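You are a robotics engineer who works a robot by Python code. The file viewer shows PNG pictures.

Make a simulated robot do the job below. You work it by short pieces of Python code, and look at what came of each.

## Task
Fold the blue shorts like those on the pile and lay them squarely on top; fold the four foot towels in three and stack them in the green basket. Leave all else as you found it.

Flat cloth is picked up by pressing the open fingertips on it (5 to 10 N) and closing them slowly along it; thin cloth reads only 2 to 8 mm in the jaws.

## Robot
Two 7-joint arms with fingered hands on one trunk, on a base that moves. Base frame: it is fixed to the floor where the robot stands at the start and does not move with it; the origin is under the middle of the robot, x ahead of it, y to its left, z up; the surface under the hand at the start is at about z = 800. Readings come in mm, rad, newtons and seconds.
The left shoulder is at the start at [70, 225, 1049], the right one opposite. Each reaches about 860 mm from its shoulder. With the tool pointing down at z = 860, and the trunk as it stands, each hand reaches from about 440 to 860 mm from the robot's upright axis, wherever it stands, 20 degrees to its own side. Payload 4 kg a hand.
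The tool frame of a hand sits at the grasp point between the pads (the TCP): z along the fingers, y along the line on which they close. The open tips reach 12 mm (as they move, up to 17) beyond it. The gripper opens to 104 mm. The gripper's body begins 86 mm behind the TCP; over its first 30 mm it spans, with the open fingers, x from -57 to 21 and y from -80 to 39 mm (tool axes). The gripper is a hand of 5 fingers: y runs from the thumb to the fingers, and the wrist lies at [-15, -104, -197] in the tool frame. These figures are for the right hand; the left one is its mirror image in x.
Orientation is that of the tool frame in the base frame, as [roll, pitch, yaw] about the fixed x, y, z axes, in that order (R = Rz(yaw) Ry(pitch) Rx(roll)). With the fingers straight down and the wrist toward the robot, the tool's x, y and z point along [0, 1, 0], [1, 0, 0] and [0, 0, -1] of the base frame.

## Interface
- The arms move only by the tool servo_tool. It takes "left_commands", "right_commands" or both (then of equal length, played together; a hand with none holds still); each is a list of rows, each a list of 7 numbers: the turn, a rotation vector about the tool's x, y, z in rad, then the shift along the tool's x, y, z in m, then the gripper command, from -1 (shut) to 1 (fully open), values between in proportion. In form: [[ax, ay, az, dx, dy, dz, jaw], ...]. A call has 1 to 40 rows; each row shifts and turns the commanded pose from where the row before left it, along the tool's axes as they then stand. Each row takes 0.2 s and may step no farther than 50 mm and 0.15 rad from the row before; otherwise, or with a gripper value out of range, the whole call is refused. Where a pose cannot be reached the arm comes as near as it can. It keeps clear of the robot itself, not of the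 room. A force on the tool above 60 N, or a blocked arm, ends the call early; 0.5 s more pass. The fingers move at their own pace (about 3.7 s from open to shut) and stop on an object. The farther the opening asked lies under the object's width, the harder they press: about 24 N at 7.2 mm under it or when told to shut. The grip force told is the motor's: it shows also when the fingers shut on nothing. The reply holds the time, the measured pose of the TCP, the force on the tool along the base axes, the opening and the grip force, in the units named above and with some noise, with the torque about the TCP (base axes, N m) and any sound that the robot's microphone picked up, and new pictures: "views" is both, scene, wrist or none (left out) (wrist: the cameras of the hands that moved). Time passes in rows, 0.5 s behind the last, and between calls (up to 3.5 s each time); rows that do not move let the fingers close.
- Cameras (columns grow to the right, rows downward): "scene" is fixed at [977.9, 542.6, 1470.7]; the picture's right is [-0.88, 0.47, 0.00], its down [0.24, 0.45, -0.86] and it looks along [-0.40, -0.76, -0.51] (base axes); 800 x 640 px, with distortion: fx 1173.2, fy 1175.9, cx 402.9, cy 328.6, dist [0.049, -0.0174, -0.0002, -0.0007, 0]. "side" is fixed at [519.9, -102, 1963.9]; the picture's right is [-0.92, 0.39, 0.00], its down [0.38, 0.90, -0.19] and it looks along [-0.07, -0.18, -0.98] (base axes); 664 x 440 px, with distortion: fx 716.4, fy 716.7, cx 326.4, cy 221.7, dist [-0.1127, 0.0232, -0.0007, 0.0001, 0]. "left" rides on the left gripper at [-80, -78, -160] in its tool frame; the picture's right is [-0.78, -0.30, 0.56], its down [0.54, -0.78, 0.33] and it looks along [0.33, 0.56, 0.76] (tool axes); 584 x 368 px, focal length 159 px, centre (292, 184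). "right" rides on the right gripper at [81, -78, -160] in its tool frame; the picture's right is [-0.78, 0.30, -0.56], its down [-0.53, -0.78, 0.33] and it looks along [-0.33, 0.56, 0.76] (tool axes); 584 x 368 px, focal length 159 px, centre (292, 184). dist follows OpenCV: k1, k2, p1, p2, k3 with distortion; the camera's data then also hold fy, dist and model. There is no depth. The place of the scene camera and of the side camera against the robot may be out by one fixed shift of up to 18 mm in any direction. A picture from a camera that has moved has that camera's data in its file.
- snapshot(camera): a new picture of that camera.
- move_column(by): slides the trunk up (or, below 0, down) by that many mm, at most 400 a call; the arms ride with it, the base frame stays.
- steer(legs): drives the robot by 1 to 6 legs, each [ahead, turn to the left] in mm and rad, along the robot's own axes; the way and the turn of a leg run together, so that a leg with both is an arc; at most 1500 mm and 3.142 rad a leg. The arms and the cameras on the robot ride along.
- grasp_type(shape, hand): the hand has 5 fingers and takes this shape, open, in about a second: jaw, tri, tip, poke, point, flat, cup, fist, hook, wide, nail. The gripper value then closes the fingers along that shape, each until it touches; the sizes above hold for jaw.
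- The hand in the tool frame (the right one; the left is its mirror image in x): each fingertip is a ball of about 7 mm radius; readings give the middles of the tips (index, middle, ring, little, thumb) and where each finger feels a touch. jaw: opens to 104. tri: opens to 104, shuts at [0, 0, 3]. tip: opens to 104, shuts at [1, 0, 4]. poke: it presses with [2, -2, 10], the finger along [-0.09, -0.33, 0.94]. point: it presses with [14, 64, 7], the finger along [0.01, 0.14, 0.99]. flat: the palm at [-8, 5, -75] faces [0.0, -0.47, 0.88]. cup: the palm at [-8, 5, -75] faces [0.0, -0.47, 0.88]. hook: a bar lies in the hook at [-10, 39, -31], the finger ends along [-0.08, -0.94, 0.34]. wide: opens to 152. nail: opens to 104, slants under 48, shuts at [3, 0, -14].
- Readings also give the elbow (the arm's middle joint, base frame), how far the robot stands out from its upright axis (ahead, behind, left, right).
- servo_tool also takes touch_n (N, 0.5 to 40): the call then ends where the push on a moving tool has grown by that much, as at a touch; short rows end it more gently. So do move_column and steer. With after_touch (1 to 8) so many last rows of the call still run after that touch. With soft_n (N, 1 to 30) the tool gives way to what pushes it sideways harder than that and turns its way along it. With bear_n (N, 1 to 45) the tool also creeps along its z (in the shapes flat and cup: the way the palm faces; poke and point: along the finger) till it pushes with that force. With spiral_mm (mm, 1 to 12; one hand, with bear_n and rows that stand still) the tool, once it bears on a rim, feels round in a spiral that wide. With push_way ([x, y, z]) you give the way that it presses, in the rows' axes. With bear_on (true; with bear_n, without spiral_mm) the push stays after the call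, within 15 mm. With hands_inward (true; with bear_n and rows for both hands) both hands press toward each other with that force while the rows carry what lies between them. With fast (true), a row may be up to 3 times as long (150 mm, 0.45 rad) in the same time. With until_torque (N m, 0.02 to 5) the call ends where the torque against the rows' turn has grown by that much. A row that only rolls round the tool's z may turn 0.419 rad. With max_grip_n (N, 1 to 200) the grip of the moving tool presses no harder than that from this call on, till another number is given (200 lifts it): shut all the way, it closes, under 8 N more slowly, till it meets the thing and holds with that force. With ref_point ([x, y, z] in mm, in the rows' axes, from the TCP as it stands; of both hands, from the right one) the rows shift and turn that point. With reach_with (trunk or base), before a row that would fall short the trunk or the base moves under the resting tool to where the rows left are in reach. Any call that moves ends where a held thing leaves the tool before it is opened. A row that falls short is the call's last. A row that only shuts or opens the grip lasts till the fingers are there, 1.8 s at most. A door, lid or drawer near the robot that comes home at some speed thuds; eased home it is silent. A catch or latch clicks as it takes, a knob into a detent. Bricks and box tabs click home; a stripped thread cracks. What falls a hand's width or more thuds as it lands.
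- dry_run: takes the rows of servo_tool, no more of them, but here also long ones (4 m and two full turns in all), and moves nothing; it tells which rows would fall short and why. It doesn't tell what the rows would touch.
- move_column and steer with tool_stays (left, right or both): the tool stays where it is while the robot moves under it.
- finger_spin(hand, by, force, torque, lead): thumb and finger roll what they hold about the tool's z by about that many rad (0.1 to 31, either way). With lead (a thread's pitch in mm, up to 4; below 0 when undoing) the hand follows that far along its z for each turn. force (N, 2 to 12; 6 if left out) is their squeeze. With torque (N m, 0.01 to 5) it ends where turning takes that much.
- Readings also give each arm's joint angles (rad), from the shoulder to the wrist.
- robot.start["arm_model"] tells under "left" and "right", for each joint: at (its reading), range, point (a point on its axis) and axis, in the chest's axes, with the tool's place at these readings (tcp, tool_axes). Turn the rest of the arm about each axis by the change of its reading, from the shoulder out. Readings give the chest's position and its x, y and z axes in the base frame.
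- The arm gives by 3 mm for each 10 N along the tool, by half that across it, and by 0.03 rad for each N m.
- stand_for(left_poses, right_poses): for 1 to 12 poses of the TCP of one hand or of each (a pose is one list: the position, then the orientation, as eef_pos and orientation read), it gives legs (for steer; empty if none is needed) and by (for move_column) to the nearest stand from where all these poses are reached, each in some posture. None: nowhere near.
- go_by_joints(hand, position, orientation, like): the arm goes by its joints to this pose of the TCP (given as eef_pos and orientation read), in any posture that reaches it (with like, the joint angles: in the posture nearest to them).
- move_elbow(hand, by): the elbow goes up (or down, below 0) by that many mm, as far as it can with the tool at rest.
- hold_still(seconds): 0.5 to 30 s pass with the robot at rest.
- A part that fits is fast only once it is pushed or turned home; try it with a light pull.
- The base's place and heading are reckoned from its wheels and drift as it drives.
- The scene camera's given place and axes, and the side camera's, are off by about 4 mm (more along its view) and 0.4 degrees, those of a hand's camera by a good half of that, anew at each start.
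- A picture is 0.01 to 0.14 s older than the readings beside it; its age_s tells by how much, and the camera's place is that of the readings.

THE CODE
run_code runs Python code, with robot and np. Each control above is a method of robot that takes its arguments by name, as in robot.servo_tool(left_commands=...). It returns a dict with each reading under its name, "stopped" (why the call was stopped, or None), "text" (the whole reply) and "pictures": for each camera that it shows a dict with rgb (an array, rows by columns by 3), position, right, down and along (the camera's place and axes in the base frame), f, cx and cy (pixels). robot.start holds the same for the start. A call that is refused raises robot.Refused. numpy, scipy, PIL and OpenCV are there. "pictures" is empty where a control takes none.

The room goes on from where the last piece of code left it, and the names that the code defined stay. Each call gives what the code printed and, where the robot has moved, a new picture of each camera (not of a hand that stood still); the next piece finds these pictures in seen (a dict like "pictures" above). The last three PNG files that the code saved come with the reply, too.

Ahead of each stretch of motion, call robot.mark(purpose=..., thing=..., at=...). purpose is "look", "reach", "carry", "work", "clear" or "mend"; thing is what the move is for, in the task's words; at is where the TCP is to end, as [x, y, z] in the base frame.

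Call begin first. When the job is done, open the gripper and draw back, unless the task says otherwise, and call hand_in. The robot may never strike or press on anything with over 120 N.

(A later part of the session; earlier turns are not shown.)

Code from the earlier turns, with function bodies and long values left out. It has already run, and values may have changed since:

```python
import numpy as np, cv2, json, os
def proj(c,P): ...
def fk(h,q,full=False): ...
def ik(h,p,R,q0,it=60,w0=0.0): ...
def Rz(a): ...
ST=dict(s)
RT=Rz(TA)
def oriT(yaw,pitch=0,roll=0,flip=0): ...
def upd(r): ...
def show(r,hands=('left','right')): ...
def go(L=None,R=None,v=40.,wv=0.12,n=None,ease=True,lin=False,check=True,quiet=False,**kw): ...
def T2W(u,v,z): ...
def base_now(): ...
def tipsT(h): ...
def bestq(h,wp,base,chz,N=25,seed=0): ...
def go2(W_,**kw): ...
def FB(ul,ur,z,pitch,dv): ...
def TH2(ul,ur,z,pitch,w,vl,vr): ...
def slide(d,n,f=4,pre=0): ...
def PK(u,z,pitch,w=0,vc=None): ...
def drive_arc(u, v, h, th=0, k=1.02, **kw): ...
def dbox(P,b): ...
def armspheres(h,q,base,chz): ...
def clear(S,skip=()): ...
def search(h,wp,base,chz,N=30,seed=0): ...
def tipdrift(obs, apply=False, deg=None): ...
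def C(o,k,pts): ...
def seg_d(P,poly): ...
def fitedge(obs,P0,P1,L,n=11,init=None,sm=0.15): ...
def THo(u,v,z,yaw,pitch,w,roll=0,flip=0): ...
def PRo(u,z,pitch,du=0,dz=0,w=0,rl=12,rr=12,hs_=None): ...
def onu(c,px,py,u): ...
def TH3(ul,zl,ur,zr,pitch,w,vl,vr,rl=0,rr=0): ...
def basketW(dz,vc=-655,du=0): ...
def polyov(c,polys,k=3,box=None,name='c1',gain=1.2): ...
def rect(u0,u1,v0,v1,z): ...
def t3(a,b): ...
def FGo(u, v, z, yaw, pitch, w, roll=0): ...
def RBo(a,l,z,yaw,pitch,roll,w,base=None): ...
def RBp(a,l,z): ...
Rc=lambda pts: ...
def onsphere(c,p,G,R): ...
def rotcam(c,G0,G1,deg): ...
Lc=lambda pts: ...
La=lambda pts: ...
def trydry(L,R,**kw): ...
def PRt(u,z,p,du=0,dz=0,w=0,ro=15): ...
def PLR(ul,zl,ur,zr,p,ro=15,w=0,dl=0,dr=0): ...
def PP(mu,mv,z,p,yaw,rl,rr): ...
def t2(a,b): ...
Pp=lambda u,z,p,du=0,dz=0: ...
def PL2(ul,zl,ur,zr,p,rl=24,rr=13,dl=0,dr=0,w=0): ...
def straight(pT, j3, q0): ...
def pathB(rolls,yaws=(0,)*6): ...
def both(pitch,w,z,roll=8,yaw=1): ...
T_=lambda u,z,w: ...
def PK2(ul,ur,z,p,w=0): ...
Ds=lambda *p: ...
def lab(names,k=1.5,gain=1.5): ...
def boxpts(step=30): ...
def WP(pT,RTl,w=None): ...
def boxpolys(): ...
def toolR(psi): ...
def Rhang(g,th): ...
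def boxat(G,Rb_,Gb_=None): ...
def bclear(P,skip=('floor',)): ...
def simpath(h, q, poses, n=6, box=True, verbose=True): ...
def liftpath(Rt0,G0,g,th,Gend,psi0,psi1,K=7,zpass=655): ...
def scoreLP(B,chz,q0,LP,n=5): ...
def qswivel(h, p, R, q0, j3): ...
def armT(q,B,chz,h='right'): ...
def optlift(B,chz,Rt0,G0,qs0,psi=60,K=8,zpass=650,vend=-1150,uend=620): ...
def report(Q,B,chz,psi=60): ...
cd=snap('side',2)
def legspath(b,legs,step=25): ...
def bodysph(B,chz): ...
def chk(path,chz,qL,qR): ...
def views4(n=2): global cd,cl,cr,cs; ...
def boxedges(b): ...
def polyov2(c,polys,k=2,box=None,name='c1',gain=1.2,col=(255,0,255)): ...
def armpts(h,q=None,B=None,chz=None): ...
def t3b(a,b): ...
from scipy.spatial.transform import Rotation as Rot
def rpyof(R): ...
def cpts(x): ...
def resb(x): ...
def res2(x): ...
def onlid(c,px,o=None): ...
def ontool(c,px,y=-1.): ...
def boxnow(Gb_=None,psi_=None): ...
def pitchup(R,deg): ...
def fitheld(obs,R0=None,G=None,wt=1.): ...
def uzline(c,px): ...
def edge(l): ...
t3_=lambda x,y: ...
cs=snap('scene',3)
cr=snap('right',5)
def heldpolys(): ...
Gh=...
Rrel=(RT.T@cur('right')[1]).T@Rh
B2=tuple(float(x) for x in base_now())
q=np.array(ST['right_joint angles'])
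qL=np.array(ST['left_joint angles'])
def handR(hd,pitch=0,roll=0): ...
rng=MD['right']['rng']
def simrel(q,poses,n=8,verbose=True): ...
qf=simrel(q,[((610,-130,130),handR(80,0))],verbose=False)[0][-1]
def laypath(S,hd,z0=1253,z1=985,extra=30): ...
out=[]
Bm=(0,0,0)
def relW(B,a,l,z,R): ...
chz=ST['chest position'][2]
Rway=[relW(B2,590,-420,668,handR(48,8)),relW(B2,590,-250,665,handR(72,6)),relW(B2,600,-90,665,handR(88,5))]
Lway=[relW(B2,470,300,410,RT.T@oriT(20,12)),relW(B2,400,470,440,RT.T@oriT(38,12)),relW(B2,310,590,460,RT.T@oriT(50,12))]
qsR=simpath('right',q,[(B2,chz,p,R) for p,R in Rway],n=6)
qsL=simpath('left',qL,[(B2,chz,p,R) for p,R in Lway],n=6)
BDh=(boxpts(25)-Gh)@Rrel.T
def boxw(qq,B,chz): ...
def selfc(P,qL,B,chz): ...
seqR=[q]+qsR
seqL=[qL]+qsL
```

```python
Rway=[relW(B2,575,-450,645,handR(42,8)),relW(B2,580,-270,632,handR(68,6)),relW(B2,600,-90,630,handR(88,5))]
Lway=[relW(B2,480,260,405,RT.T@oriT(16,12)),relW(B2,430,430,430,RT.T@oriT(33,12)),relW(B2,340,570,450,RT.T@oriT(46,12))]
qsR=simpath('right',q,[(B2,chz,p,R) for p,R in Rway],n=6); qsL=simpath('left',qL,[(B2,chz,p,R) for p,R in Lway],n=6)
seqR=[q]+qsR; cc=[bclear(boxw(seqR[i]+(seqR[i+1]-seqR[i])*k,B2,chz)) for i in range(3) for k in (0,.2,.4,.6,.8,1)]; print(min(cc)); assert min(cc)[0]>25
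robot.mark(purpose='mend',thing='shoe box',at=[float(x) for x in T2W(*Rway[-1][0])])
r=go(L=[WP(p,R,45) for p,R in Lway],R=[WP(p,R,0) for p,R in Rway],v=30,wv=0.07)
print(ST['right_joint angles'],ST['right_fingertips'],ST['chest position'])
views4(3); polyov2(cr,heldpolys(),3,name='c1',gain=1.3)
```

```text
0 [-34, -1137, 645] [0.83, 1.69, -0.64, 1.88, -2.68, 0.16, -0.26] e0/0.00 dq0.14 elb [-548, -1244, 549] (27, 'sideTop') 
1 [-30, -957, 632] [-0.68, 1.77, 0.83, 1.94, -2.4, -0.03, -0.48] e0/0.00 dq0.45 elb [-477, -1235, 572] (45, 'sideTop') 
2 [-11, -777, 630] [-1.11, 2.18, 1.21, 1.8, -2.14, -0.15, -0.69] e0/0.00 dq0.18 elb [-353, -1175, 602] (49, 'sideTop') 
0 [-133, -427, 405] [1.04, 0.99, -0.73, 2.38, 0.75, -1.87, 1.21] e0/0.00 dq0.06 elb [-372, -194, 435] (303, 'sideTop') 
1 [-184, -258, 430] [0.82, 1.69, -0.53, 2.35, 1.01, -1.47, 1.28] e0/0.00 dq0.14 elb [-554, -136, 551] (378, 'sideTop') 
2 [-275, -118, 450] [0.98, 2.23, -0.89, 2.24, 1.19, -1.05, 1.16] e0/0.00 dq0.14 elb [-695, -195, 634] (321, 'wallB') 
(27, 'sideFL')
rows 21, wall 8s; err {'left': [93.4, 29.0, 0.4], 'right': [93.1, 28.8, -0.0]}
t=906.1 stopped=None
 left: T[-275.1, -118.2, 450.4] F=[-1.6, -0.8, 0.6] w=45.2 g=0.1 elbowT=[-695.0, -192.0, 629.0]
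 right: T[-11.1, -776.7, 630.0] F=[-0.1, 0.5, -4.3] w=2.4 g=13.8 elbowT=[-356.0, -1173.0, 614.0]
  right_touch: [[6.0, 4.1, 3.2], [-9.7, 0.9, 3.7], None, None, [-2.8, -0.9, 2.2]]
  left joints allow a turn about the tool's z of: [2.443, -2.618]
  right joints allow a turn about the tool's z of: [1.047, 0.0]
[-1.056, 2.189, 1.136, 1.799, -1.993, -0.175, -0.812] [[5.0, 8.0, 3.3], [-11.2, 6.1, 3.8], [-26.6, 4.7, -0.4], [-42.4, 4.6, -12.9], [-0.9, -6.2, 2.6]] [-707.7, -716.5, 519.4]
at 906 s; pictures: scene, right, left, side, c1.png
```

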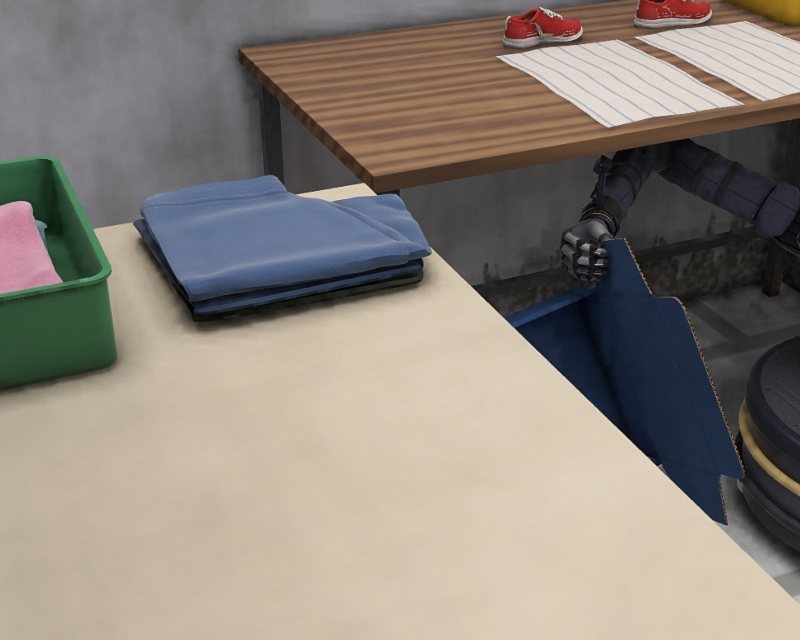

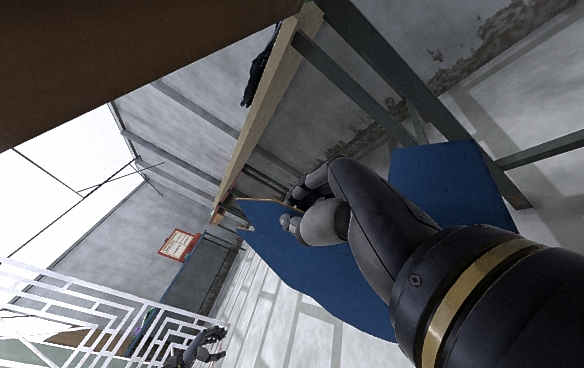

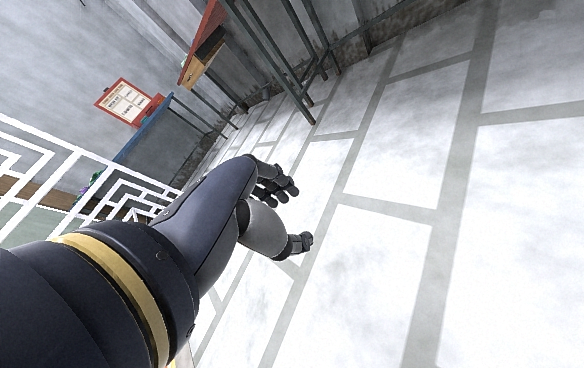

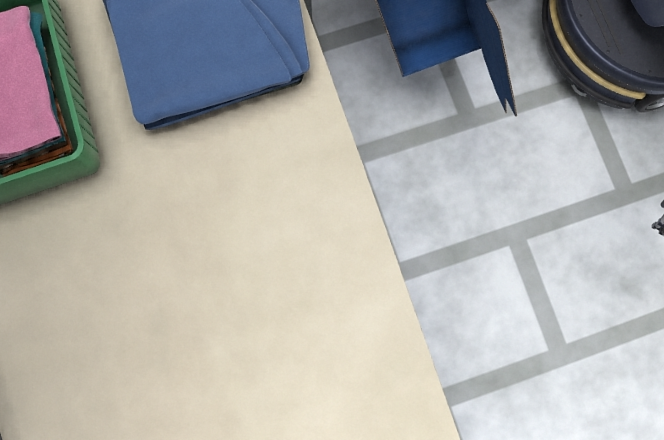

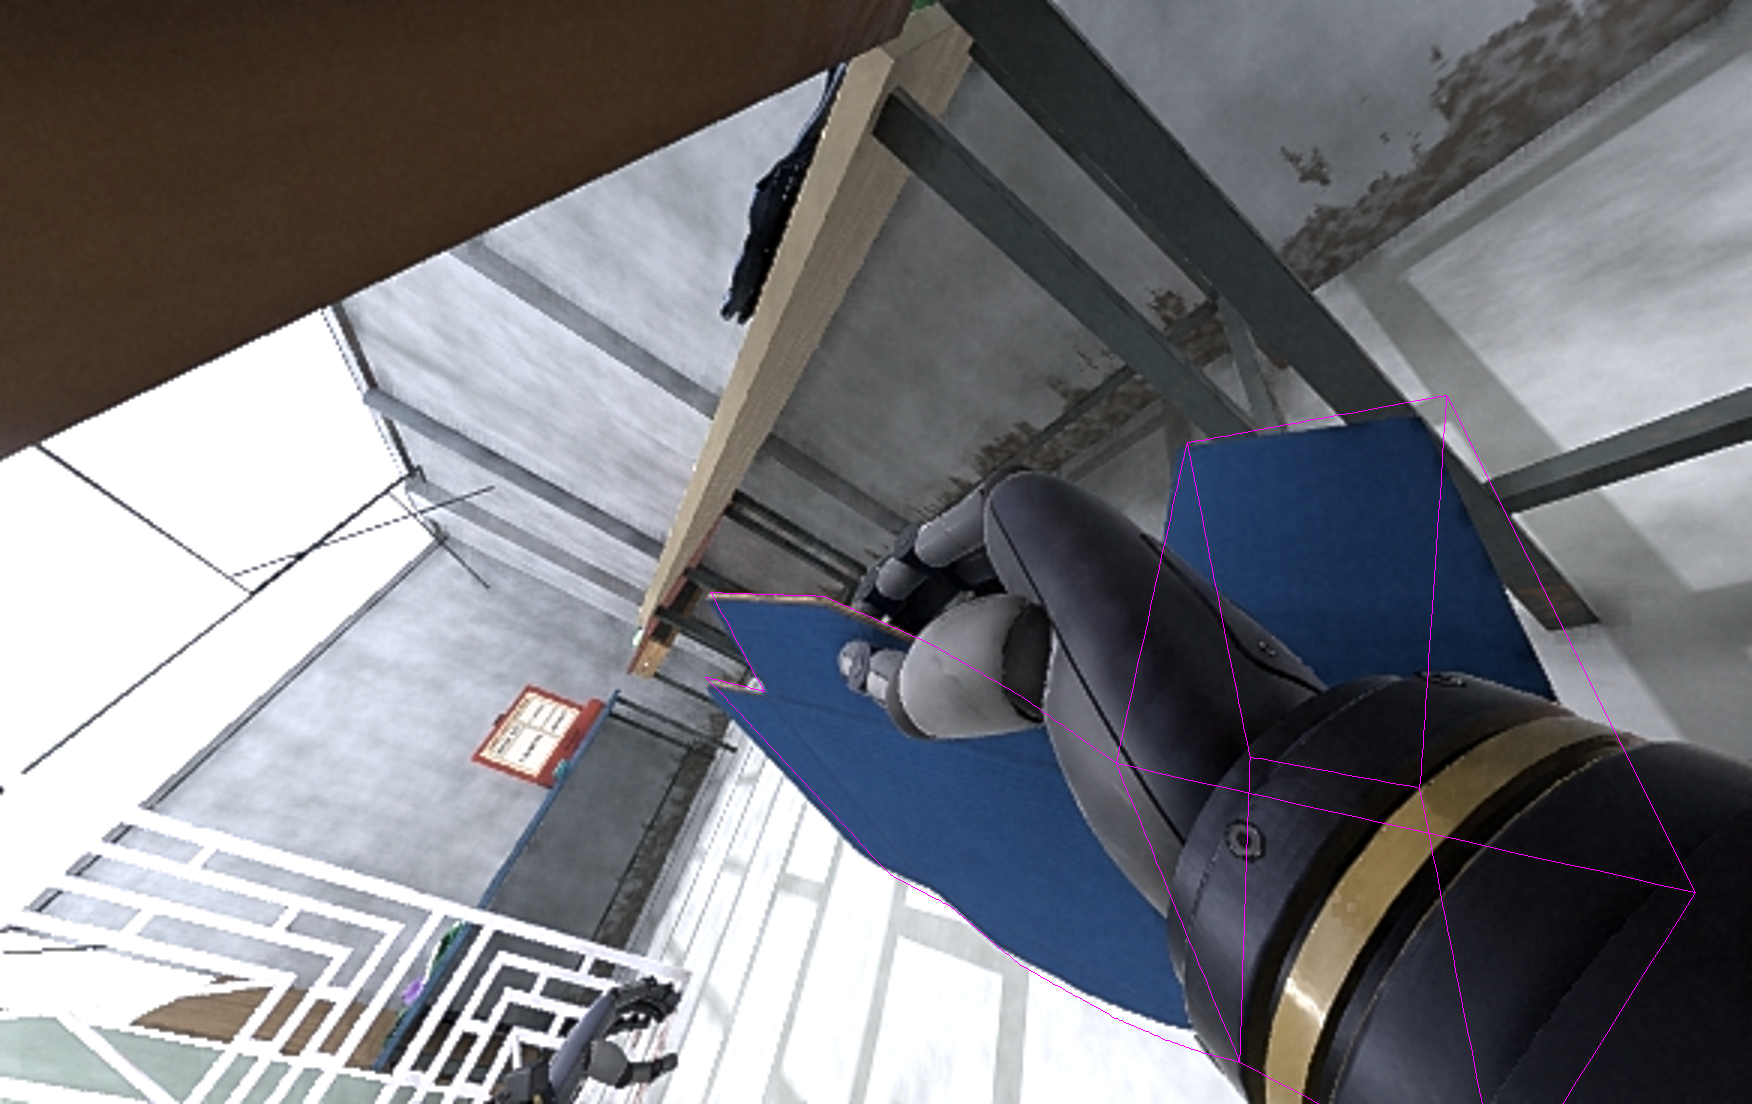

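```python
q=np.array(ST['right_joint angles']); qL=np.array(ST['left_joint angles']); B2=tuple(float(x) for x in base_now()); chz=ST['chest position'][2]
print('drift check: TCP px',proj(cs,tipsT('right')).round(1).tolist())
polyov2(cs,heldpolys()+[armpts('right')[[1,3,5,7]]],3,(480,120,800,560),'c1'); polyov2(cd,heldpolys(),4,(350,0,600,140),'c2')
for R_,ang in ((300,62),(330,62),(330,66),(300,70)):
    p=legspath(B2,[(R_*np.radians(ang),np.radians(ang))]); print(R_,ang,np.round(p[-1]),chk(p,chz,qL,q),min(bclear(boxw(q,b,chz)) for b in p))
    e=p[-1]; print('   rise',min(min(clear(armspheres(h,qq,e,z),('floor',)) for h,qq in (('left',qL),('right',q))) for z in range(520,1300,40)),min(bclear(boxw(q,e,z)) for z in range(520,1300,40)))
for ch in (1060,1120):
  for hd_,pe,S in ((100,-15,(600,220)),(85,12,(660,160)),(90,0,(640,140)),(90,-15,(640,140))):
    L=laypath(S,hd_); print(ch,hd_,pe,S); print(simrel(q,[(p-[0,0,ch],handR(hd_,pt)) for p,pt in zip(L,np.linspace(0,pe,5))],n=8)[1:])
```

```text
drift check: TCP px [[600.9, 257.3], [601.7, 266.8], [600.8, 274.8], [596.5, 281.2], [608.5, 259.1]]
300 62 [-348. -530.   62.] [(44, ('B', 'sideTop'), (-499, -668, 23)), (49, ('R', 'sideTop'), (-612, -690, 0))] (85, 'sideFL')
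   rise (99, 'mainTop') (136, 'mainTop')
330 62 [-321. -514.   62.] [(46, ('B', 'sideTop'), (-499, -670, 20)), (49, ('R', 'sideTop'), (-612, -690, 0)), (121, ('R', 'mainTop'), (-321, -514, 62)), (125, ('R', 'sideFL'), (-391, -604, 42))] (82, 'sideFL')
   rise (73, 'mainTop') (109, 'mainTop')
330 66 [-311. -493.   66.] [(46, ('B', 'sideTop'), (-496, -669, 21)), (49, ('R', 'sideTop'), (-612, -690, 0)), (114, ('R', 'mainTop'), (-311, -493, 66)), (125, ('R', 'sideFL'), (-386, -599, 44))] (82, 'sideFL')
   rise (64, 'mainTop') (140, 'mainTop')
300 70 [-331. -491.   70.] [(44, ('B', 'sideTop'), (-507, -671, 21)), (49, ('R', 'sideTop'), (-612, -690, 0))] (85, 'sideFL')
   rise (87, 'mainTop') (203, 'mainTop')
1060 100 -15 (600, 220)
[600.0, 220.0, 195.0] [-1.11, 2.53, 1.46, 1.79, -2.21, 0.1, -0.55] 150 0.03 elb [ 323. -399.  122.]
[579.0, 100.0, 164.0] [-1.11, 2.53, 1.43, 1.69, -1.06, 0.13, -1.74] 33 0.02 elb [ 323. -399.  122.]
[558.0, -20.0, 102.0] [-1.11, 2.29, 1.31, 1.78, -0.27, 0.25, -2.65] 0 0.0 elb [ 279. -461.   98.]
[543.0, -100.0, 36.0] [-1.11, 2.08, 1.18, 1.85, -0.12, 0.37, -2.96] 1 0.01 elb [ 231. -505.   71.]
[529.0, -181.0, -74.0] [-1.11, 1.87, 1.03, 1.91, -0.33, 0.46, -2.96] 21 0.11 elb [ 175. -536.   41.]
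(np.float64(-0.96), np.float64(1.01))
1060 85 12 (660, 160)
[660.0, 160.0, 195.0] [-1.04, 2.53, 1.32, 1.68, 0.57, -0.17, -2.96] 130 0.32 elb [ 314. -400.  139.]
[608.0, 49.0, 164.0] [-1.09, 2.53, 1.36, 1.72, 0.28, -0.23, -2.96] 2 0.04 elb [ 321. -400.  125.]
[557.0, -61.0, 102.0] [-1.11, 2.14, 1.23, 2.03, -0.54, -0.2, -2.3] 0 0.0 elb [ 247. -492.   80.]
[522.0, -135.0, 36.0] [-1.11, 1.9, 1.01, 2.13, -1.48, -0.31, -1.51] 0 0.0 elb [ 184. -532.   44.]
[488.0, -209.0, -74.0] [-1.11, 1.77, 0.61, 2.06, -1.97, -0.67, -1.24] 0 0.0 elb [ 145. -546.   19.]
(np.float64(-0.96), np.float64(1.31))
1060 90 0 (640, 140)
[640.0, 140.0, 195.0] [-1.01, 2.53, 1.29, 1.69, 0.28, -0.09, -2.96] 103 0.03 elb [ 311. -400.  144.]
[598.0, 25.0, 164.0] [-1.0, 2.47, 1.24, 1.7, 0.26, -0.03, -2.96] 0 0.0 elb [ 300. -415.  142.]
[556.0, -89.0, 102.0] [-1.09, 2.08, 1.25, 1.93, 0.07, 0.09, -2.96] 0 0.0 elb [ 230. -504.   77.]
[529.0, -166.0, 36.0] [-1.11, 1.82, 1.17, 2.01, -0.06, 0.25, -2.96] 9 0.05 elb [ 162. -540.   37.]
[501.0, -242.0, -74.0] [-1.11, 1.56, 1.02, 2.04, -0.25, 0.41, -2.96] 31 0.16 elb [  87. -555.   -3.]
(np.float64(-0.96), np.float64(1.46))
1060 90 -15 (640, 140)
[640.0, 140.0, 195.0] [-1.01, 2.53, 1.29, 1.69, 0.28, -0.09, -2.96] 103 0.03 elb [ 311. -400.  144.]
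[598.0, 25.0, 164.0] [-0.89, 2.5, 1.13, 1.68, 0.3, 0.01, -2.96] 0 0.0 elb [ 290. -407.  167.]
[556.0, -89.0, 102.0] [-0.81, 2.15, 0.97, 1.91, 0.12, 0.14, -2.96] 0 0.0 elb [ 219. -492.  126.]
[529.0, -166.0, 36.0] [-0.79, 1.9, 0.84, 1.98, -0.11, 0.28, -2.96] 0 0.0 elb [ 165. -532.   76.]
[501.0, -242.0, -74.0] [-1.11, 1.62, 1.03, 2.0, -0.42, 0.44, -2.96] 9 0.05 elb [ 105. -554.    6.]
(np.float64(-0.96), np.float64(1.46))
1120 100 -15 (600, 220)
[600.0, 220.0, 135.0] [-1.11, 2.53, 1.36, 1.83, 0.2, -0.09, -2.96] 146 0.03 elb [ 323. -400.  121.]
[579.0, 100.0, 104.0] [-1.11, 2.53, 1.29, 1.75, 0.14, 0.01, -2.96] 31 0.02 elb [ 324. -400.  119.]
[558.0, -20.0, 42.0] [-1.11, 2.28, 1.19, 1.84, -0.0, 0.18, -2.96] 8 0.04 elb [ 278. -464.   95.]
[543.0, -100.0, -24.0] [-1.11, 2.06, 1.09, 1.91, -0.17, 0.3, -2.96] 15 0.08 elb [ 227. -508.   68.]
[529.0, -181.0, -134.0] [-1.11, 1.86, 0.93, 1.97, -0.4, 0.36, -2.96] 36 0.19 elb [ 174. -536.   38.]
(np.float64(-0.96), np.float64(0.49))
1120 85 12 (660, 160)
[660.0, 160.0, 135.0] [-1.11, 2.53, 1.32, 1.77, 0.2, -0.24, -2.96] 120 0.02 elb [ 323. -400.  120.]
[608.0, 49.0, 104.0] [-1.11, 2.53, 1.21, 1.79, -0.31, -0.3, -2.44] 2 0.0 elb [ 324. -400.  118.]
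[557.0, -61.0, 42.0] [-1.11, 2.17, 1.03, 2.05, -0.96, -0.37, -1.94] 0 0.0 elb [ 254. -487.   80.]
[522.0, -135.0, -24.0] [-1.11, 1.97, 0.79, 2.11, -1.52, -0.52, -1.55] 0 0.0 elb [ 202. -524.   50.]
[488.0, -209.0, -134.0] [-1.11, 2.05, 0.28, 1.96, -1.75, -1.05, -1.43] 0 0.0 elb [ 219. -515.   53.]
(np.float64(-0.96), np.float64(0.7))
1120 90 0 (640, 140)
[640.0, 140.0, 135.0] [-1.11, 2.53, 1.33, 1.75, 0.19, -0.16, -2.96] 92 0.01 elb [ 323. -400.  120.]
[598.0, 25.0, 104.0] [-1.11, 2.44, 1.28, 1.77, 0.16, -0.09, -2.96] 6 0.04 elb [ 309. -424.  112.]
[556.0, -89.0, 42.0] [-1.11, 2.06, 1.19, 1.99, 0.02, 0.05, -2.96] 13 0.07 elb [ 226. -508.   69.]
[529.0, -166.0, -24.0] [-1.11, 1.8, 1.08, 2.06, -0.13, 0.21, -2.96] 23 0.13 elb [ 156. -543.   32.]
[501.0, -242.0, -134.0] [0.02, 1.02, -0.07, 1.85, -0.68, 0.66, -2.96] 0 0.0 elb [  94. -506. -173.]
(np.float64(-0.96), np.float64(1.13))
1120 90 -15 (640, 140)
[640.0, 140.0, 135.0] [-1.11, 2.53, 1.33, 1.75, 0.19, -0.16, -2.96] 92 0.01 elb [ 323. -400.  120.]
[598.0, 25.0, 104.0] [-1.1, 2.45, 1.25, 1.76, 0.14, -0.07, -2.96] 0 0.0 elb [ 309. -422.  116.]
[556.0, -89.0, 42.0] [-1.09, 2.08, 1.15, 1.96, -0.05, 0.08, -2.96] 0 0.0 elb [ 231. -504.   74.]
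[529.0, -166.0, -24.0] [-1.11, 1.84, 1.07, 2.01, -0.25, 0.24, -2.96] 4 0.02 elb [ 168. -538.   38.]
[501.0, -242.0, -134.0] [-1.11, 1.62, 0.92, 2.04, -0.49, 0.35, -2.96] 23 0.12 elb [ 102. -554.    3.]
(np.float64(-0.96), np.float64(0.75))
at 906 s; pictures: c1.png, c2.png
```

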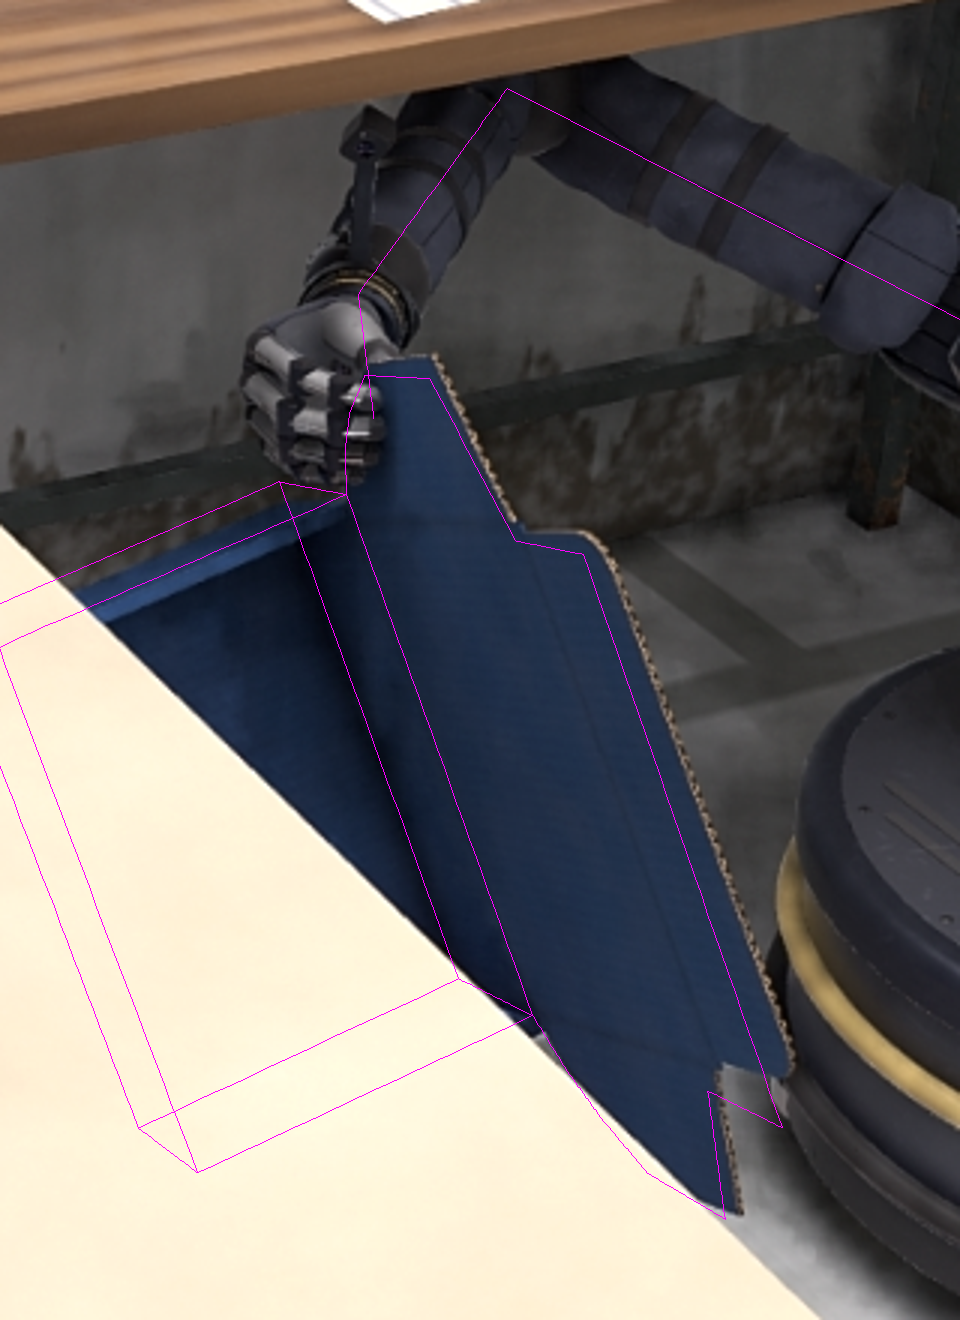

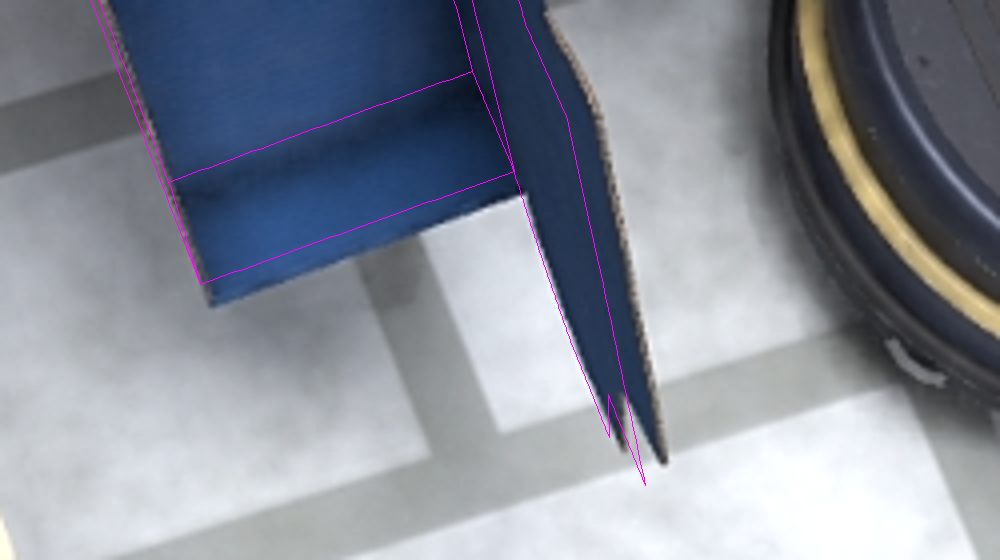

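```python
def simrel2(q,poses,n=6):
    q=np.array(q,float); worst=np.full(7,9.); mdq=0; out=[]; err=0
    for p1,R1 in poses:
        pa,Ra=fk('right',q); rv=Rot.from_matrix(Ra.T@R1).as_rotvec(); p1=np.array(p1,float)
        for k in np.arange(1,n+1)/n:
            q2,e1,e2=ik('right',pa+(p1-pa)*k,Ra@Rot.from_rotvec(rv*k).as_matrix(),q); mdq=max(mdq,np.abs(q2-q).max()); q=q2; err=max(err,e1,e2*100)
            worst=np.minimum(worst,np.minimum(q-rng[:,0],rng[:,1]-q))
        out.append(q)
    return out,worst,mdq,err
out=[]
for ch in (1100,1180,1260):
  for hd_ in (65,78,90):
   for p0_,pe in ((5,5),(12,20),(20,30)):
    for S in ((740,-100),(700,-40),(740,0),(660,20),(660,-60)):
        L=laypath(S,hd_); o=simrel2(q,[(p-[0,0,ch],handR(hd_,pt)) for p,pt in zip(L,np.linspace(p0_,pe,5))],n=4)
        if o[3]>0.5: continue
        cl_=min(clear(armspheres('right',x,Bm,ch),('pile','floor'))[0] for x in o[0])
        out.append((min(o[1][1:].min(),o[1][0]+0.3)-max(0,o[2]-0.22)-max(0,60-cl_)/100,ch,hd_,p0_,pe,S,L[-1].round().tolist(),o[1].round(2).tolist(),round(o[2],2),o[0][0].round(2).tolist(),o[0][-1].round(2).tolist(),cl_))
for x in sorted(out,reverse=True)[:14]: print(*x[1:])
```

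```text
1100 90 5 5 (660, -60) [521.0, -442.0, 986.0] [0.04, 0.09, 1.49, 0.79, 0.28, 0.61, 2.27] 0.17 [-0.93, 2.47, 0.94, 1.47, -2.09, -0.37, -0.5] [-1.11, 1.94, 0.28, 1.16, -2.31, -1.4, -0.65] 108
1100 78 5 5 (740, -100) [524.0, -445.0, 986.0] [0.11, 0.04, 1.46, 0.84, 0.22, 0.97, 2.23] 0.16 [-1.04, 2.53, 1.03, 1.25, -2.14, -0.25, -0.48] [-1.01, 1.69, 0.45, 1.38, -2.48, -1.04, -0.65] 108
1100 78 12 20 (740, -100) [524.0, -445.0, 986.0] [0.04, 0.06, 1.38, 0.83, 0.57, 0.58, 2.14] 0.3 [-1.11, 2.51, 1.08, 1.27, -1.78, -0.3, -0.81] [-1.11, 1.95, 0.13, 1.34, -1.89, -1.43, -0.81] 59
1100 78 12 20 (660, -60) [444.0, -405.0, 986.0] [0.04, 0.14, 1.35, 0.51, 0.34, 0.99, 1.32] 0.42 [-0.95, 2.43, 1.0, 1.67, -0.89, -0.34, -1.68] [-1.11, 1.41, 0.56, 1.7, -2.47, -1.02, -0.71] 73
1180 78 5 5 (660, -60) [444.0, -405.0, 986.0] [0.04, 0.15, 1.39, 0.53, 0.1, 1.02, 1.23] 0.39 [-1.03, 2.41, 0.94, 1.71, -0.94, -0.36, -1.77] [-0.89, 1.46, 0.24, 1.59, -2.59, -0.98, -0.84] 115
1100 78 12 20 (700, -40) [484.0, -385.0, 986.0] [0.04, 0.04, 1.36, 0.6, 0.58, 0.94, 1.4] 0.34 [-1.07, 2.53, 1.1, 1.48, -1.0, -0.28, -1.6] [-1.11, 1.62, 0.45, 1.66, -2.22, -1.07, -0.87] 60
1180 78 5 5 (700, -40) [484.0, -385.0, 986.0] [0.04, 0.04, 1.4, 0.63, 0.48, 0.88, 1.36] 0.36 [-1.11, 2.52, 1.0, 1.53, -1.05, -0.33, -1.64] [-1.11, 1.8, 0.2, 1.56, -2.13, -1.13, -1.09] 109
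1100 78 5 5 (700, -40) [484.0, -385.0, 986.0] [0.04, 0.04, 1.34, 0.61, 0.04, 1.24, 1.41] 0.46 [-1.02, 2.53, 1.1, 1.46, -1.05, -0.15, -1.58] [-0.95, 1.44, 0.57, 1.71, -2.75, -0.77, -0.57] 109
1100 78 20 30 (660, -60) [444.0, -405.0, 986.0] [0.04, 0.15, 1.37, 0.5, 0.62, 0.77, 1.3] 0.48 [-1.07, 2.41, 1.1, 1.68, -0.88, -0.46, -1.7] [-1.11, 1.55, 0.37, 1.68, -2.17, -1.24, -0.85] 45
1100 65 12 20 (740, -100) [452.0, -388.0, 986.0] [0.04, 0.04, 1.37, 0.43, 0.64, 1.22, 1.02] 0.58 [-1.0, 2.53, 0.98, 1.45, -0.58, -0.37, -1.94] [-1.11, 1.31, 0.57, 1.91, -2.22, -0.79, -1.05] 84
1180 65 5 5 (740, -100) [452.0, -388.0, 986.0] [0.04, 0.04, 1.41, 0.47, 0.55, 1.27, 1.0] 0.58 [-1.05, 2.53, 0.88, 1.5, -0.65, -0.42, -1.95] [-1.1, 1.37, 0.44, 1.82, -2.31, -0.74, -1.16] 114
1100 65 20 30 (740, -100) [452.0, -388.0, 986.0] [0.04, 0.04, 1.38, 0.45, 0.91, 0.92, 1.14] 0.64 [-1.09, 2.53, 1.04, 1.45, -0.67, -0.51, -1.84] [-1.11, 1.48, 0.38, 1.87, -1.95, -1.09, -1.17] 58
1100 65 5 5 (700, -40) [412.0, -328.0, 986.0] [0.13, 0.04, 1.41, 0.18, 1.71, 1.55, 0.04] 0.84 [-1.02, 2.53, 1.16, 1.61, 0.08, -0.42, -2.72] [-0.77, 0.79, 0.66, 2.21, -0.67, 0.41, -2.96] 114
1180 65 5 5 (700, -40) [412.0, -328.0, 986.0] [0.04, 0.04, 1.5, 0.23, 0.54, 1.41, 0.53] 0.85 [-1.11, 2.53, 1.06, 1.68, -0.26, -0.54, -2.43] [-1.11, 1.21, 0.43, 2.05, -2.32, -0.6, -1.32] 114
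at 906 s; pictures: none, as the robot has not moved
```

```python
out=[]
for ch in (1080,1120,1160):
  for hd_ in (86,95):
   for p0_,pe in ((5,5),(5,-8),(0,0)):
    for S in ((600,-90),(630,-90),(660,-90),(600,-50),(630,-60),(630,-130)):
        L=laypath(S,hd_); o=simrel2(q,[(p-[0,0,ch],handR(hd_,pt)) for p,pt in zip(L,np.linspace(p0_,pe,5))],n=4)
        if o[3]>0.5: continue
        cl_=min(clear(armspheres('right',x,Bm,ch),('pile','floor'))[0] for x in o[0])
        out.append((min(o[1][1:].min(),o[1][0]+0.25)-max(0,o[2]-0.22)-max(0,60-cl_)/100,ch,hd_,p0_,pe,S,L[-1].round().tolist(),o[1].round(2).tolist(),round(o[2],2),o[0][0].round(2).tolist(),o[0][-1].round(2).tolist(),cl_))
for x in sorted(out,reverse=True)[:12]: print(*x[1:])
```

```text
1120 86 0 0 (600, -50) [434.0, -422.0, 986.0] [0.09, 0.3, 1.3, 0.54, 0.27, 0.87, 2.14] 0.22 [-1.06, 2.27, 1.27, 1.8, -1.95, 0.03, -0.86] [0.21, 1.73, -0.88, 1.57, -2.58, -1.14, -0.74] 122
1080 86 5 5 (600, -50) [434.0, -422.0, 986.0] [0.06, 0.29, 1.18, 0.56, 0.25, 0.85, 2.15] 0.24 [-1.1, 2.27, 1.38, 1.77, -1.91, 0.06, -0.85] [0.34, 1.76, -0.96, 1.6, -2.54, -1.16, -0.66] 114
1080 86 0 0 (600, -50) [434.0, -422.0, 986.0] [0.15, 0.21, 1.44, 0.58, 0.28, 0.89, 2.22] 0.18 [-0.78, 2.36, 0.99, 1.74, -1.98, -0.09, -0.64] [0.31, 1.8, -0.92, 1.62, -2.58, -1.12, -0.67] 122
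1080 86 0 0 (600, -90) [434.0, -462.0, 986.0] [0.2, 0.23, 1.51, 0.66, 0.2, 0.78, 2.28] 0.17 [-0.65, 2.33, 0.8, 1.73, -2.12, -0.23, -0.46] [0.32, 1.76, -0.91, 1.46, -2.64, -1.22, -0.59] 122
1120 86 0 0 (600, -90) [434.0, -462.0, 986.0] [0.15, 0.31, 1.47, 0.62, 0.17, 0.77, 2.23] 0.22 [-0.82, 2.25, 0.94, 1.79, -2.07, -0.16, -0.64] [0.25, 1.68, -0.89, 1.4, -2.65, -1.24, -0.65] 122
1120 95 0 0 (600, -50) [495.0, -443.0, 986.0] [0.04, 0.17, 1.52, 0.74, 0.16, 0.54, 2.29] 0.15 [-0.82, 2.4, 0.87, 1.67, -2.16, -0.37, -0.49] [-1.11, 1.93, 0.25, 1.13, -2.41, -1.46, -0.68] 122
1080 95 5 5 (600, -50) [495.0, -443.0, 986.0] [0.11, 0.16, 1.51, 0.75, 0.16, 0.58, 2.29] 0.16 [-0.81, 2.4, 0.91, 1.64, -2.11, -0.37, -0.45] [-1.04, 1.85, 0.35, 1.18, -2.5, -1.43, -0.54] 108
1080 95 0 0 (600, -90) [495.0, -483.0, 986.0] [0.05, 0.16, 1.6, 0.76, 0.15, 0.46, 2.36] 0.19 [-0.66, 2.41, 0.71, 1.59, -2.26, -0.51, -0.29] [-1.1, 1.9, 0.34, 0.98, -2.5, -1.55, -0.52] 122
1120 86 5 5 (660, -90) [494.0, -462.0, 986.0] [0.04, 0.2, 1.47, 0.77, 0.15, 0.67, 2.24] 0.17 [-0.98, 2.37, 1.0, 1.55, -2.06, -0.29, -0.62] [-1.11, 1.8, 0.34, 1.21, -2.41, -1.34, -0.66] 108
1080 95 5 -8 (630, -90) [525.0, -483.0, 986.0] [0.04, 0.13, 1.58, 0.79, 0.17, 0.47, 2.35] 0.16 [-0.8, 2.43, 0.8, 1.48, -2.2, -0.54, -0.32] [-1.11, 2.02, 0.27, 0.87, -2.45, -1.54, -0.56] 135
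1080 86 0 0 (630, -90) [464.0, -462.0, 986.0] [0.2, 0.16, 1.53, 0.76, 0.13, 0.82, 2.3] 0.12 [-0.7, 2.41, 0.78, 1.61, -2.14, -0.3, -0.41] [0.14, 1.67, -0.63, 1.38, -2.73, -1.18, -0.5] 122
1080 86 0 0 (630, -60) [464.0, -432.0, 986.0] [0.17, 0.13, 1.48, 0.7, 0.18, 0.9, 2.26] 0.13 [-0.76, 2.44, 0.88, 1.62, -2.07, -0.22, -0.5] [0.16, 1.71, -0.68, 1.5, -2.67, -1.1, -0.56] 122
at 906 s; pictures: none, as the robot has not moved
```

```python
for ch in (1100,1125,1150):
  for S,hd_ in (((600,-70),86),((600,-50),84),((580,-60),86)):
    L=laypath(S,hd_); o=simrel2(q,[(p-[0,0,ch],handR(hd_,pt)) for p,pt in zip(L,np.linspace(4,0,5))],n=4); print(ch,S,hd_,o[1].round(2),round(o[2],2),round(o[3],1),o[0][-1].round(2))
robot.mark(purpose='mend',thing='shoe box',at=[float(x) for x in T2W(660,-90,1310)])
r=upd(robot.steer(legs=[[float(315*np.radians(62)),float(np.radians(62))]])); print(base_now()); show(r)
B3=tuple(float(x) for x in base_now()); q=np.array(ST['right_joint angles'])
rise=min(min(clear(armspheres(h,qq,B3,z),('floor',)) for h,qq in (('left',qL),('right',q))) for z in range(520,1300,40)),min(bclear(boxw(q,B3,z)) for z in range(520,1300,40)); print(rise)
views4(2); polyov2(cd,heldpolys()+[armpts('right')[[1,3,5,7]]],2,name='c1')
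```

```text
1100 (600, -70) 86 [0.11 0.33 1.36 0.59 0.19 0.83 2.19] 0.24 0.2 [ 0.31  1.74 -0.93  1.52 -2.62 -1.18 -0.66]
1100 (600, -50) 84 [0.04 0.22 1.21 0.5  0.92 0.91 0.04] 0.49 0.3 [-0.45  0.96  0.66  1.68 -0.62  1.1  -2.96]
1100 (580, -60) 86 [0.04 0.37 1.19 0.5  0.11 0.85 2.12] 0.34 0.3 [ 0.5   1.78 -1.14  1.6  -2.61 -1.16 -0.7 ]
1125 (600, -70) 86 [0.04 0.35 1.29 0.57 0.21 0.82 1.7 ] 0.36 0.2 [ 0.22  1.69 -0.89  1.48 -2.62 -1.19 -0.7 ]
1125 (600, -50) 84 [0.04 0.23 1.29 0.48 0.99 0.85 0.04] 1.24 0.8 [-0.38  0.88  0.63  1.64 -0.71  1.15 -2.96]
1125 (580, -60) 86 [0.04 0.31 1.27 0.49 0.91 0.75 0.04] 1.25 0.2 [-0.33  0.88  0.64  1.57 -0.71  1.26 -2.96]
1150 (600, -70) 86 [0.04 0.35 1.35 0.56 0.09 0.81 1.55] 0.42 0.2 [ 0.2   1.64 -0.88  1.44 -2.64 -1.2  -0.72]
1150 (600, -50) 84 [0.04 0.24 1.35 0.47 0.18 0.89 1.29] 0.57 0.3 [ 0.3   1.71 -1.05  1.6  -2.53 -1.12 -0.85]
1150 (580, -60) 86 [0.04 0.33 1.34 0.47 0.11 0.81 1.32] 0.52 0.3 [ 0.31  1.69 -1.06  1.53 -2.58 -1.2  -0.8 ]
(np.float64(-345.1), np.float64(-524.3), np.float64(64.94))
t=909.7 stopped=None
 left: T[-716.9, 25.0, 449.8] F=[-1.9, -2.1, 1.0] w=45.2 g=0.1 elbowT=[-831.0, -385.0, 629.0]
 right: T[-9.3, -18.7, 629.5] F=[-0.6, 0.3, -4.8] w=2.0 g=14.2 elbowT=[200.0, -500.0, 613.0]
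  right_touch: [[6.7, 3.6, 3.5], [-8.6, 1.5, 2.9], None, None, [-1.2, -1.0, 2.3]]
((97, 'mainTop'), (158, 'mainTop'))
at 910 s; pictures: scene, right, left, side, c1.png
```

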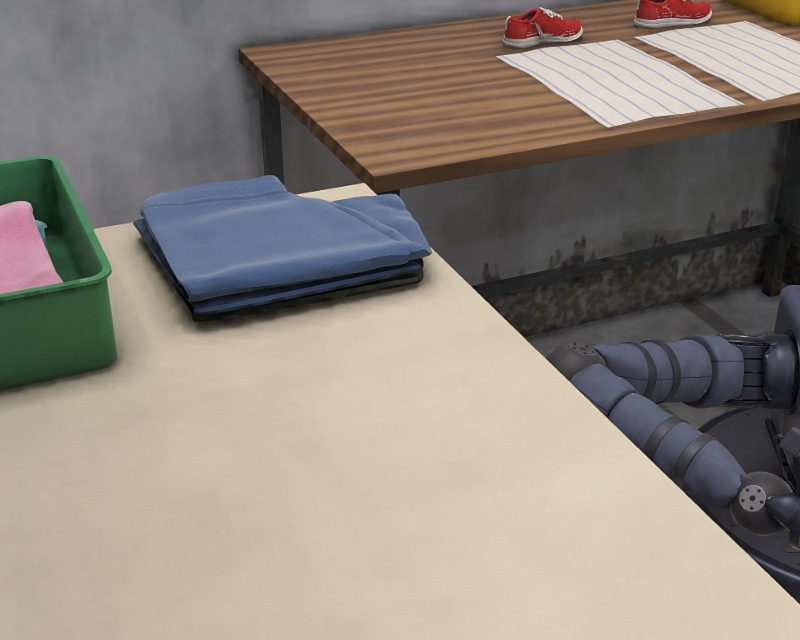

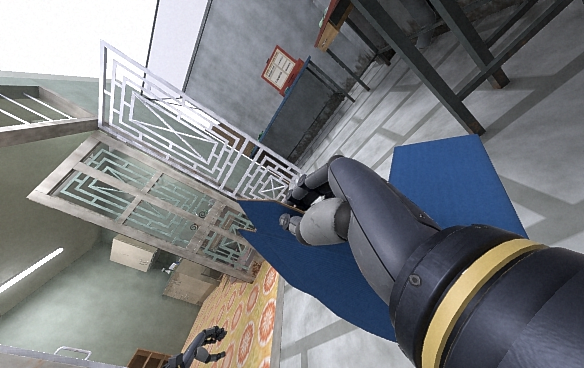

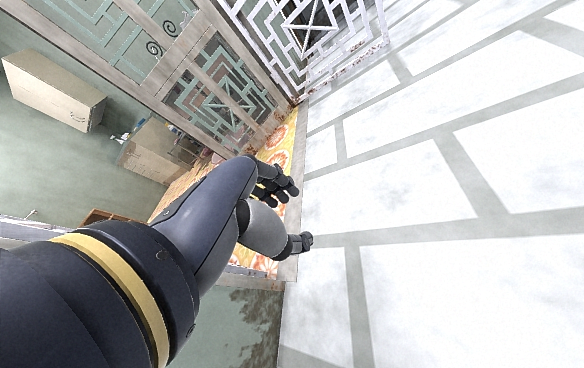

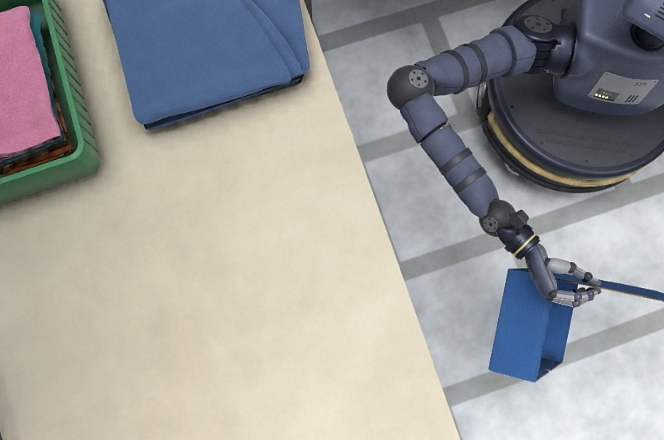

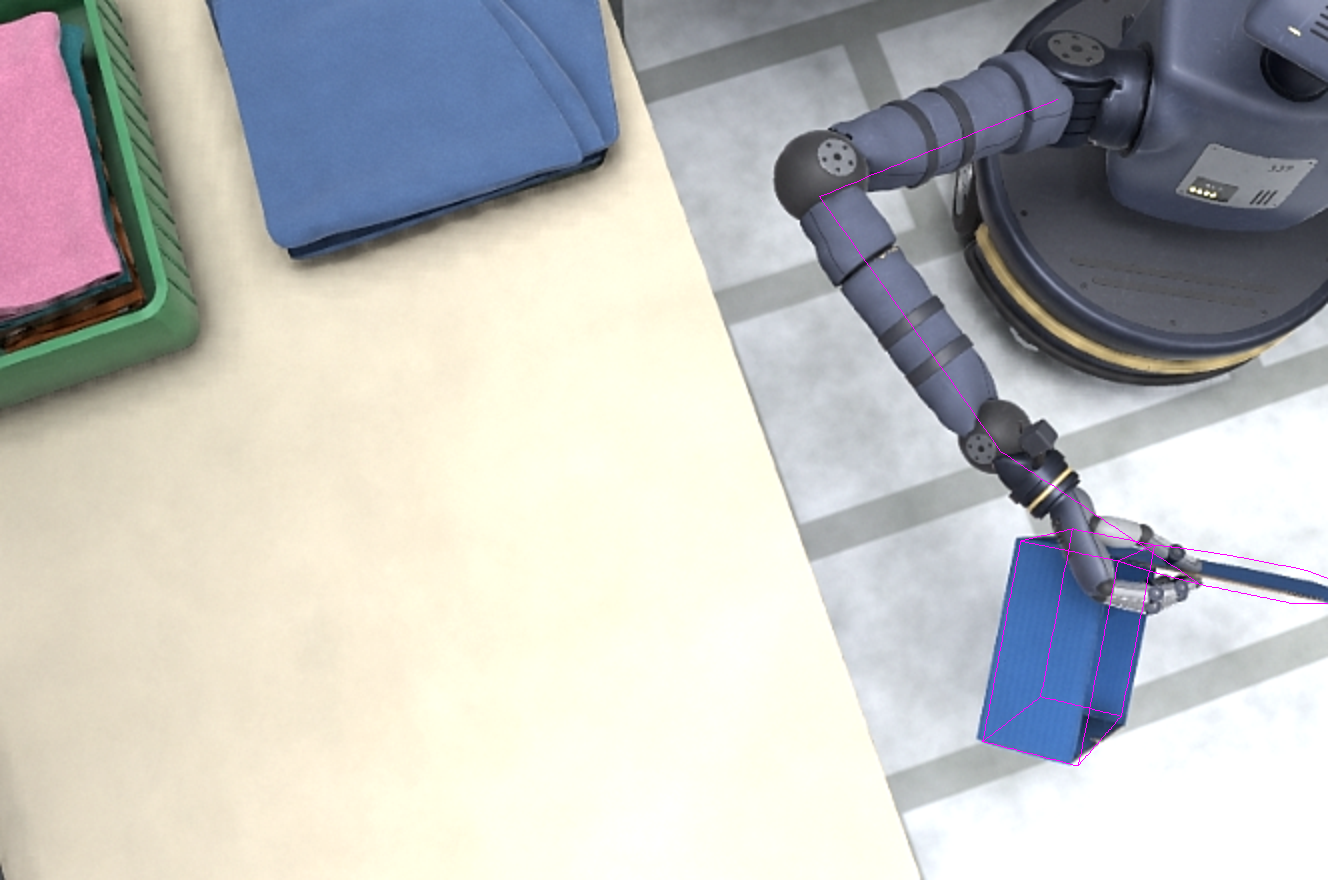

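```python
robot.mark(purpose='mend',thing='shoe box',at=[float(x) for x in T2W(620,160,1310)])
r=upd(robot.move_column(by=340)); print(r['stopped'],ST['chest position'])
if not r['stopped']:
    r=upd(robot.move_column(by=340)); show(r); print(ST['chest position'])
q=np.array(ST['right_joint angles']); chz=ST['chest position'][2]; B3=tuple(float(x) for x in base_now())
def arclegs(b,u,v,h,th):
    hr,tr_=np.radians(h),np.radians(th); a=tr_-hr; ch=np.sinc(a/2/np.pi)*np.array([np.cos(hr+a/2),np.sin(hr+a/2)])
    d,s_=np.linalg.solve(np.c_[[np.cos(hr),np.sin(hr)],ch],[u-b[0],v-b[1]]); return [[0.,float(np.radians(h-b[2]))],[float(d),0.],[float(s_),float(a)]]
for tgt in ((60,-100,30),(60,-80,30)):
  for h in (64.9,60,55):
    lg=arclegs(B3,tgt[0],tgt[1],h,tgt[2]); p=legspath(B3,lg); PB=np.vstack([boxw(q,b,chz) for b in p])
    print(tgt,np.round(lg,2).tolist(),chk(p,chz,qL,q),PB.min(0).round(),PB.max(0).round())
```

```text
None [-440.5, -551.3, 859.0]
t=919.2 stopped=None
 left: T[-716.9, 25.6, 1128.9] F=[0.1, -2.8, 1.1] w=45.2 g=0.2 elbowT=[-831.0, -385.0, 1308.0]
 right: T[-9.4, -18.2, 1308.4] F=[-1.2, -1.7, -5.0] w=2.4 g=14.3 elbowT=[200.0, -500.0, 1293.0]
  right_touch: [[6.7, 4.3, 3.3], [-10.1, 1.1, 3.0], None, None, [-1.1, -0.5, 1.7]]
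[-440.6, -551.0, 1198.9]
(60, -100, 30) [[0.0, -0.0], [-39.27, 0.0], [633.44, -0.61]] [(107, ('B', 'sideTop'), (-362, -559, 65))] [-346. -155.  857.] [ 847.  386. 1366.]
(60, -100, 30) [[0.0, -0.09], [51.36, 0.0], [542.76, -0.52]] [] [-329. -155.  857.] [ 847.  386. 1366.]
(60, -100, 30) [[0.0, -0.17], [179.5, 0.0], [413.08, -0.44]] [] [-329. -199.  857.] [ 847.  386. 1366.]
(60, -80, 30) [[0.0, -0.0], [5.83, 0.0], [604.7, -0.61]] [] [-329. -119.  857.] [ 847.  406. 1366.]
(60, -80, 30) [[0.0, -0.09], [106.0, 0.0], [503.68, -0.52]] [] [-329. -155.  857.] [ 847.  406. 1366.]
(60, -80, 30) [[0.0, -0.17], [247.62, 0.0], [359.66, -0.44]] [] [-329. -199.  857.] [ 847.  406. 1366.]
at 919 s; pictures: scene, right, left, side
```

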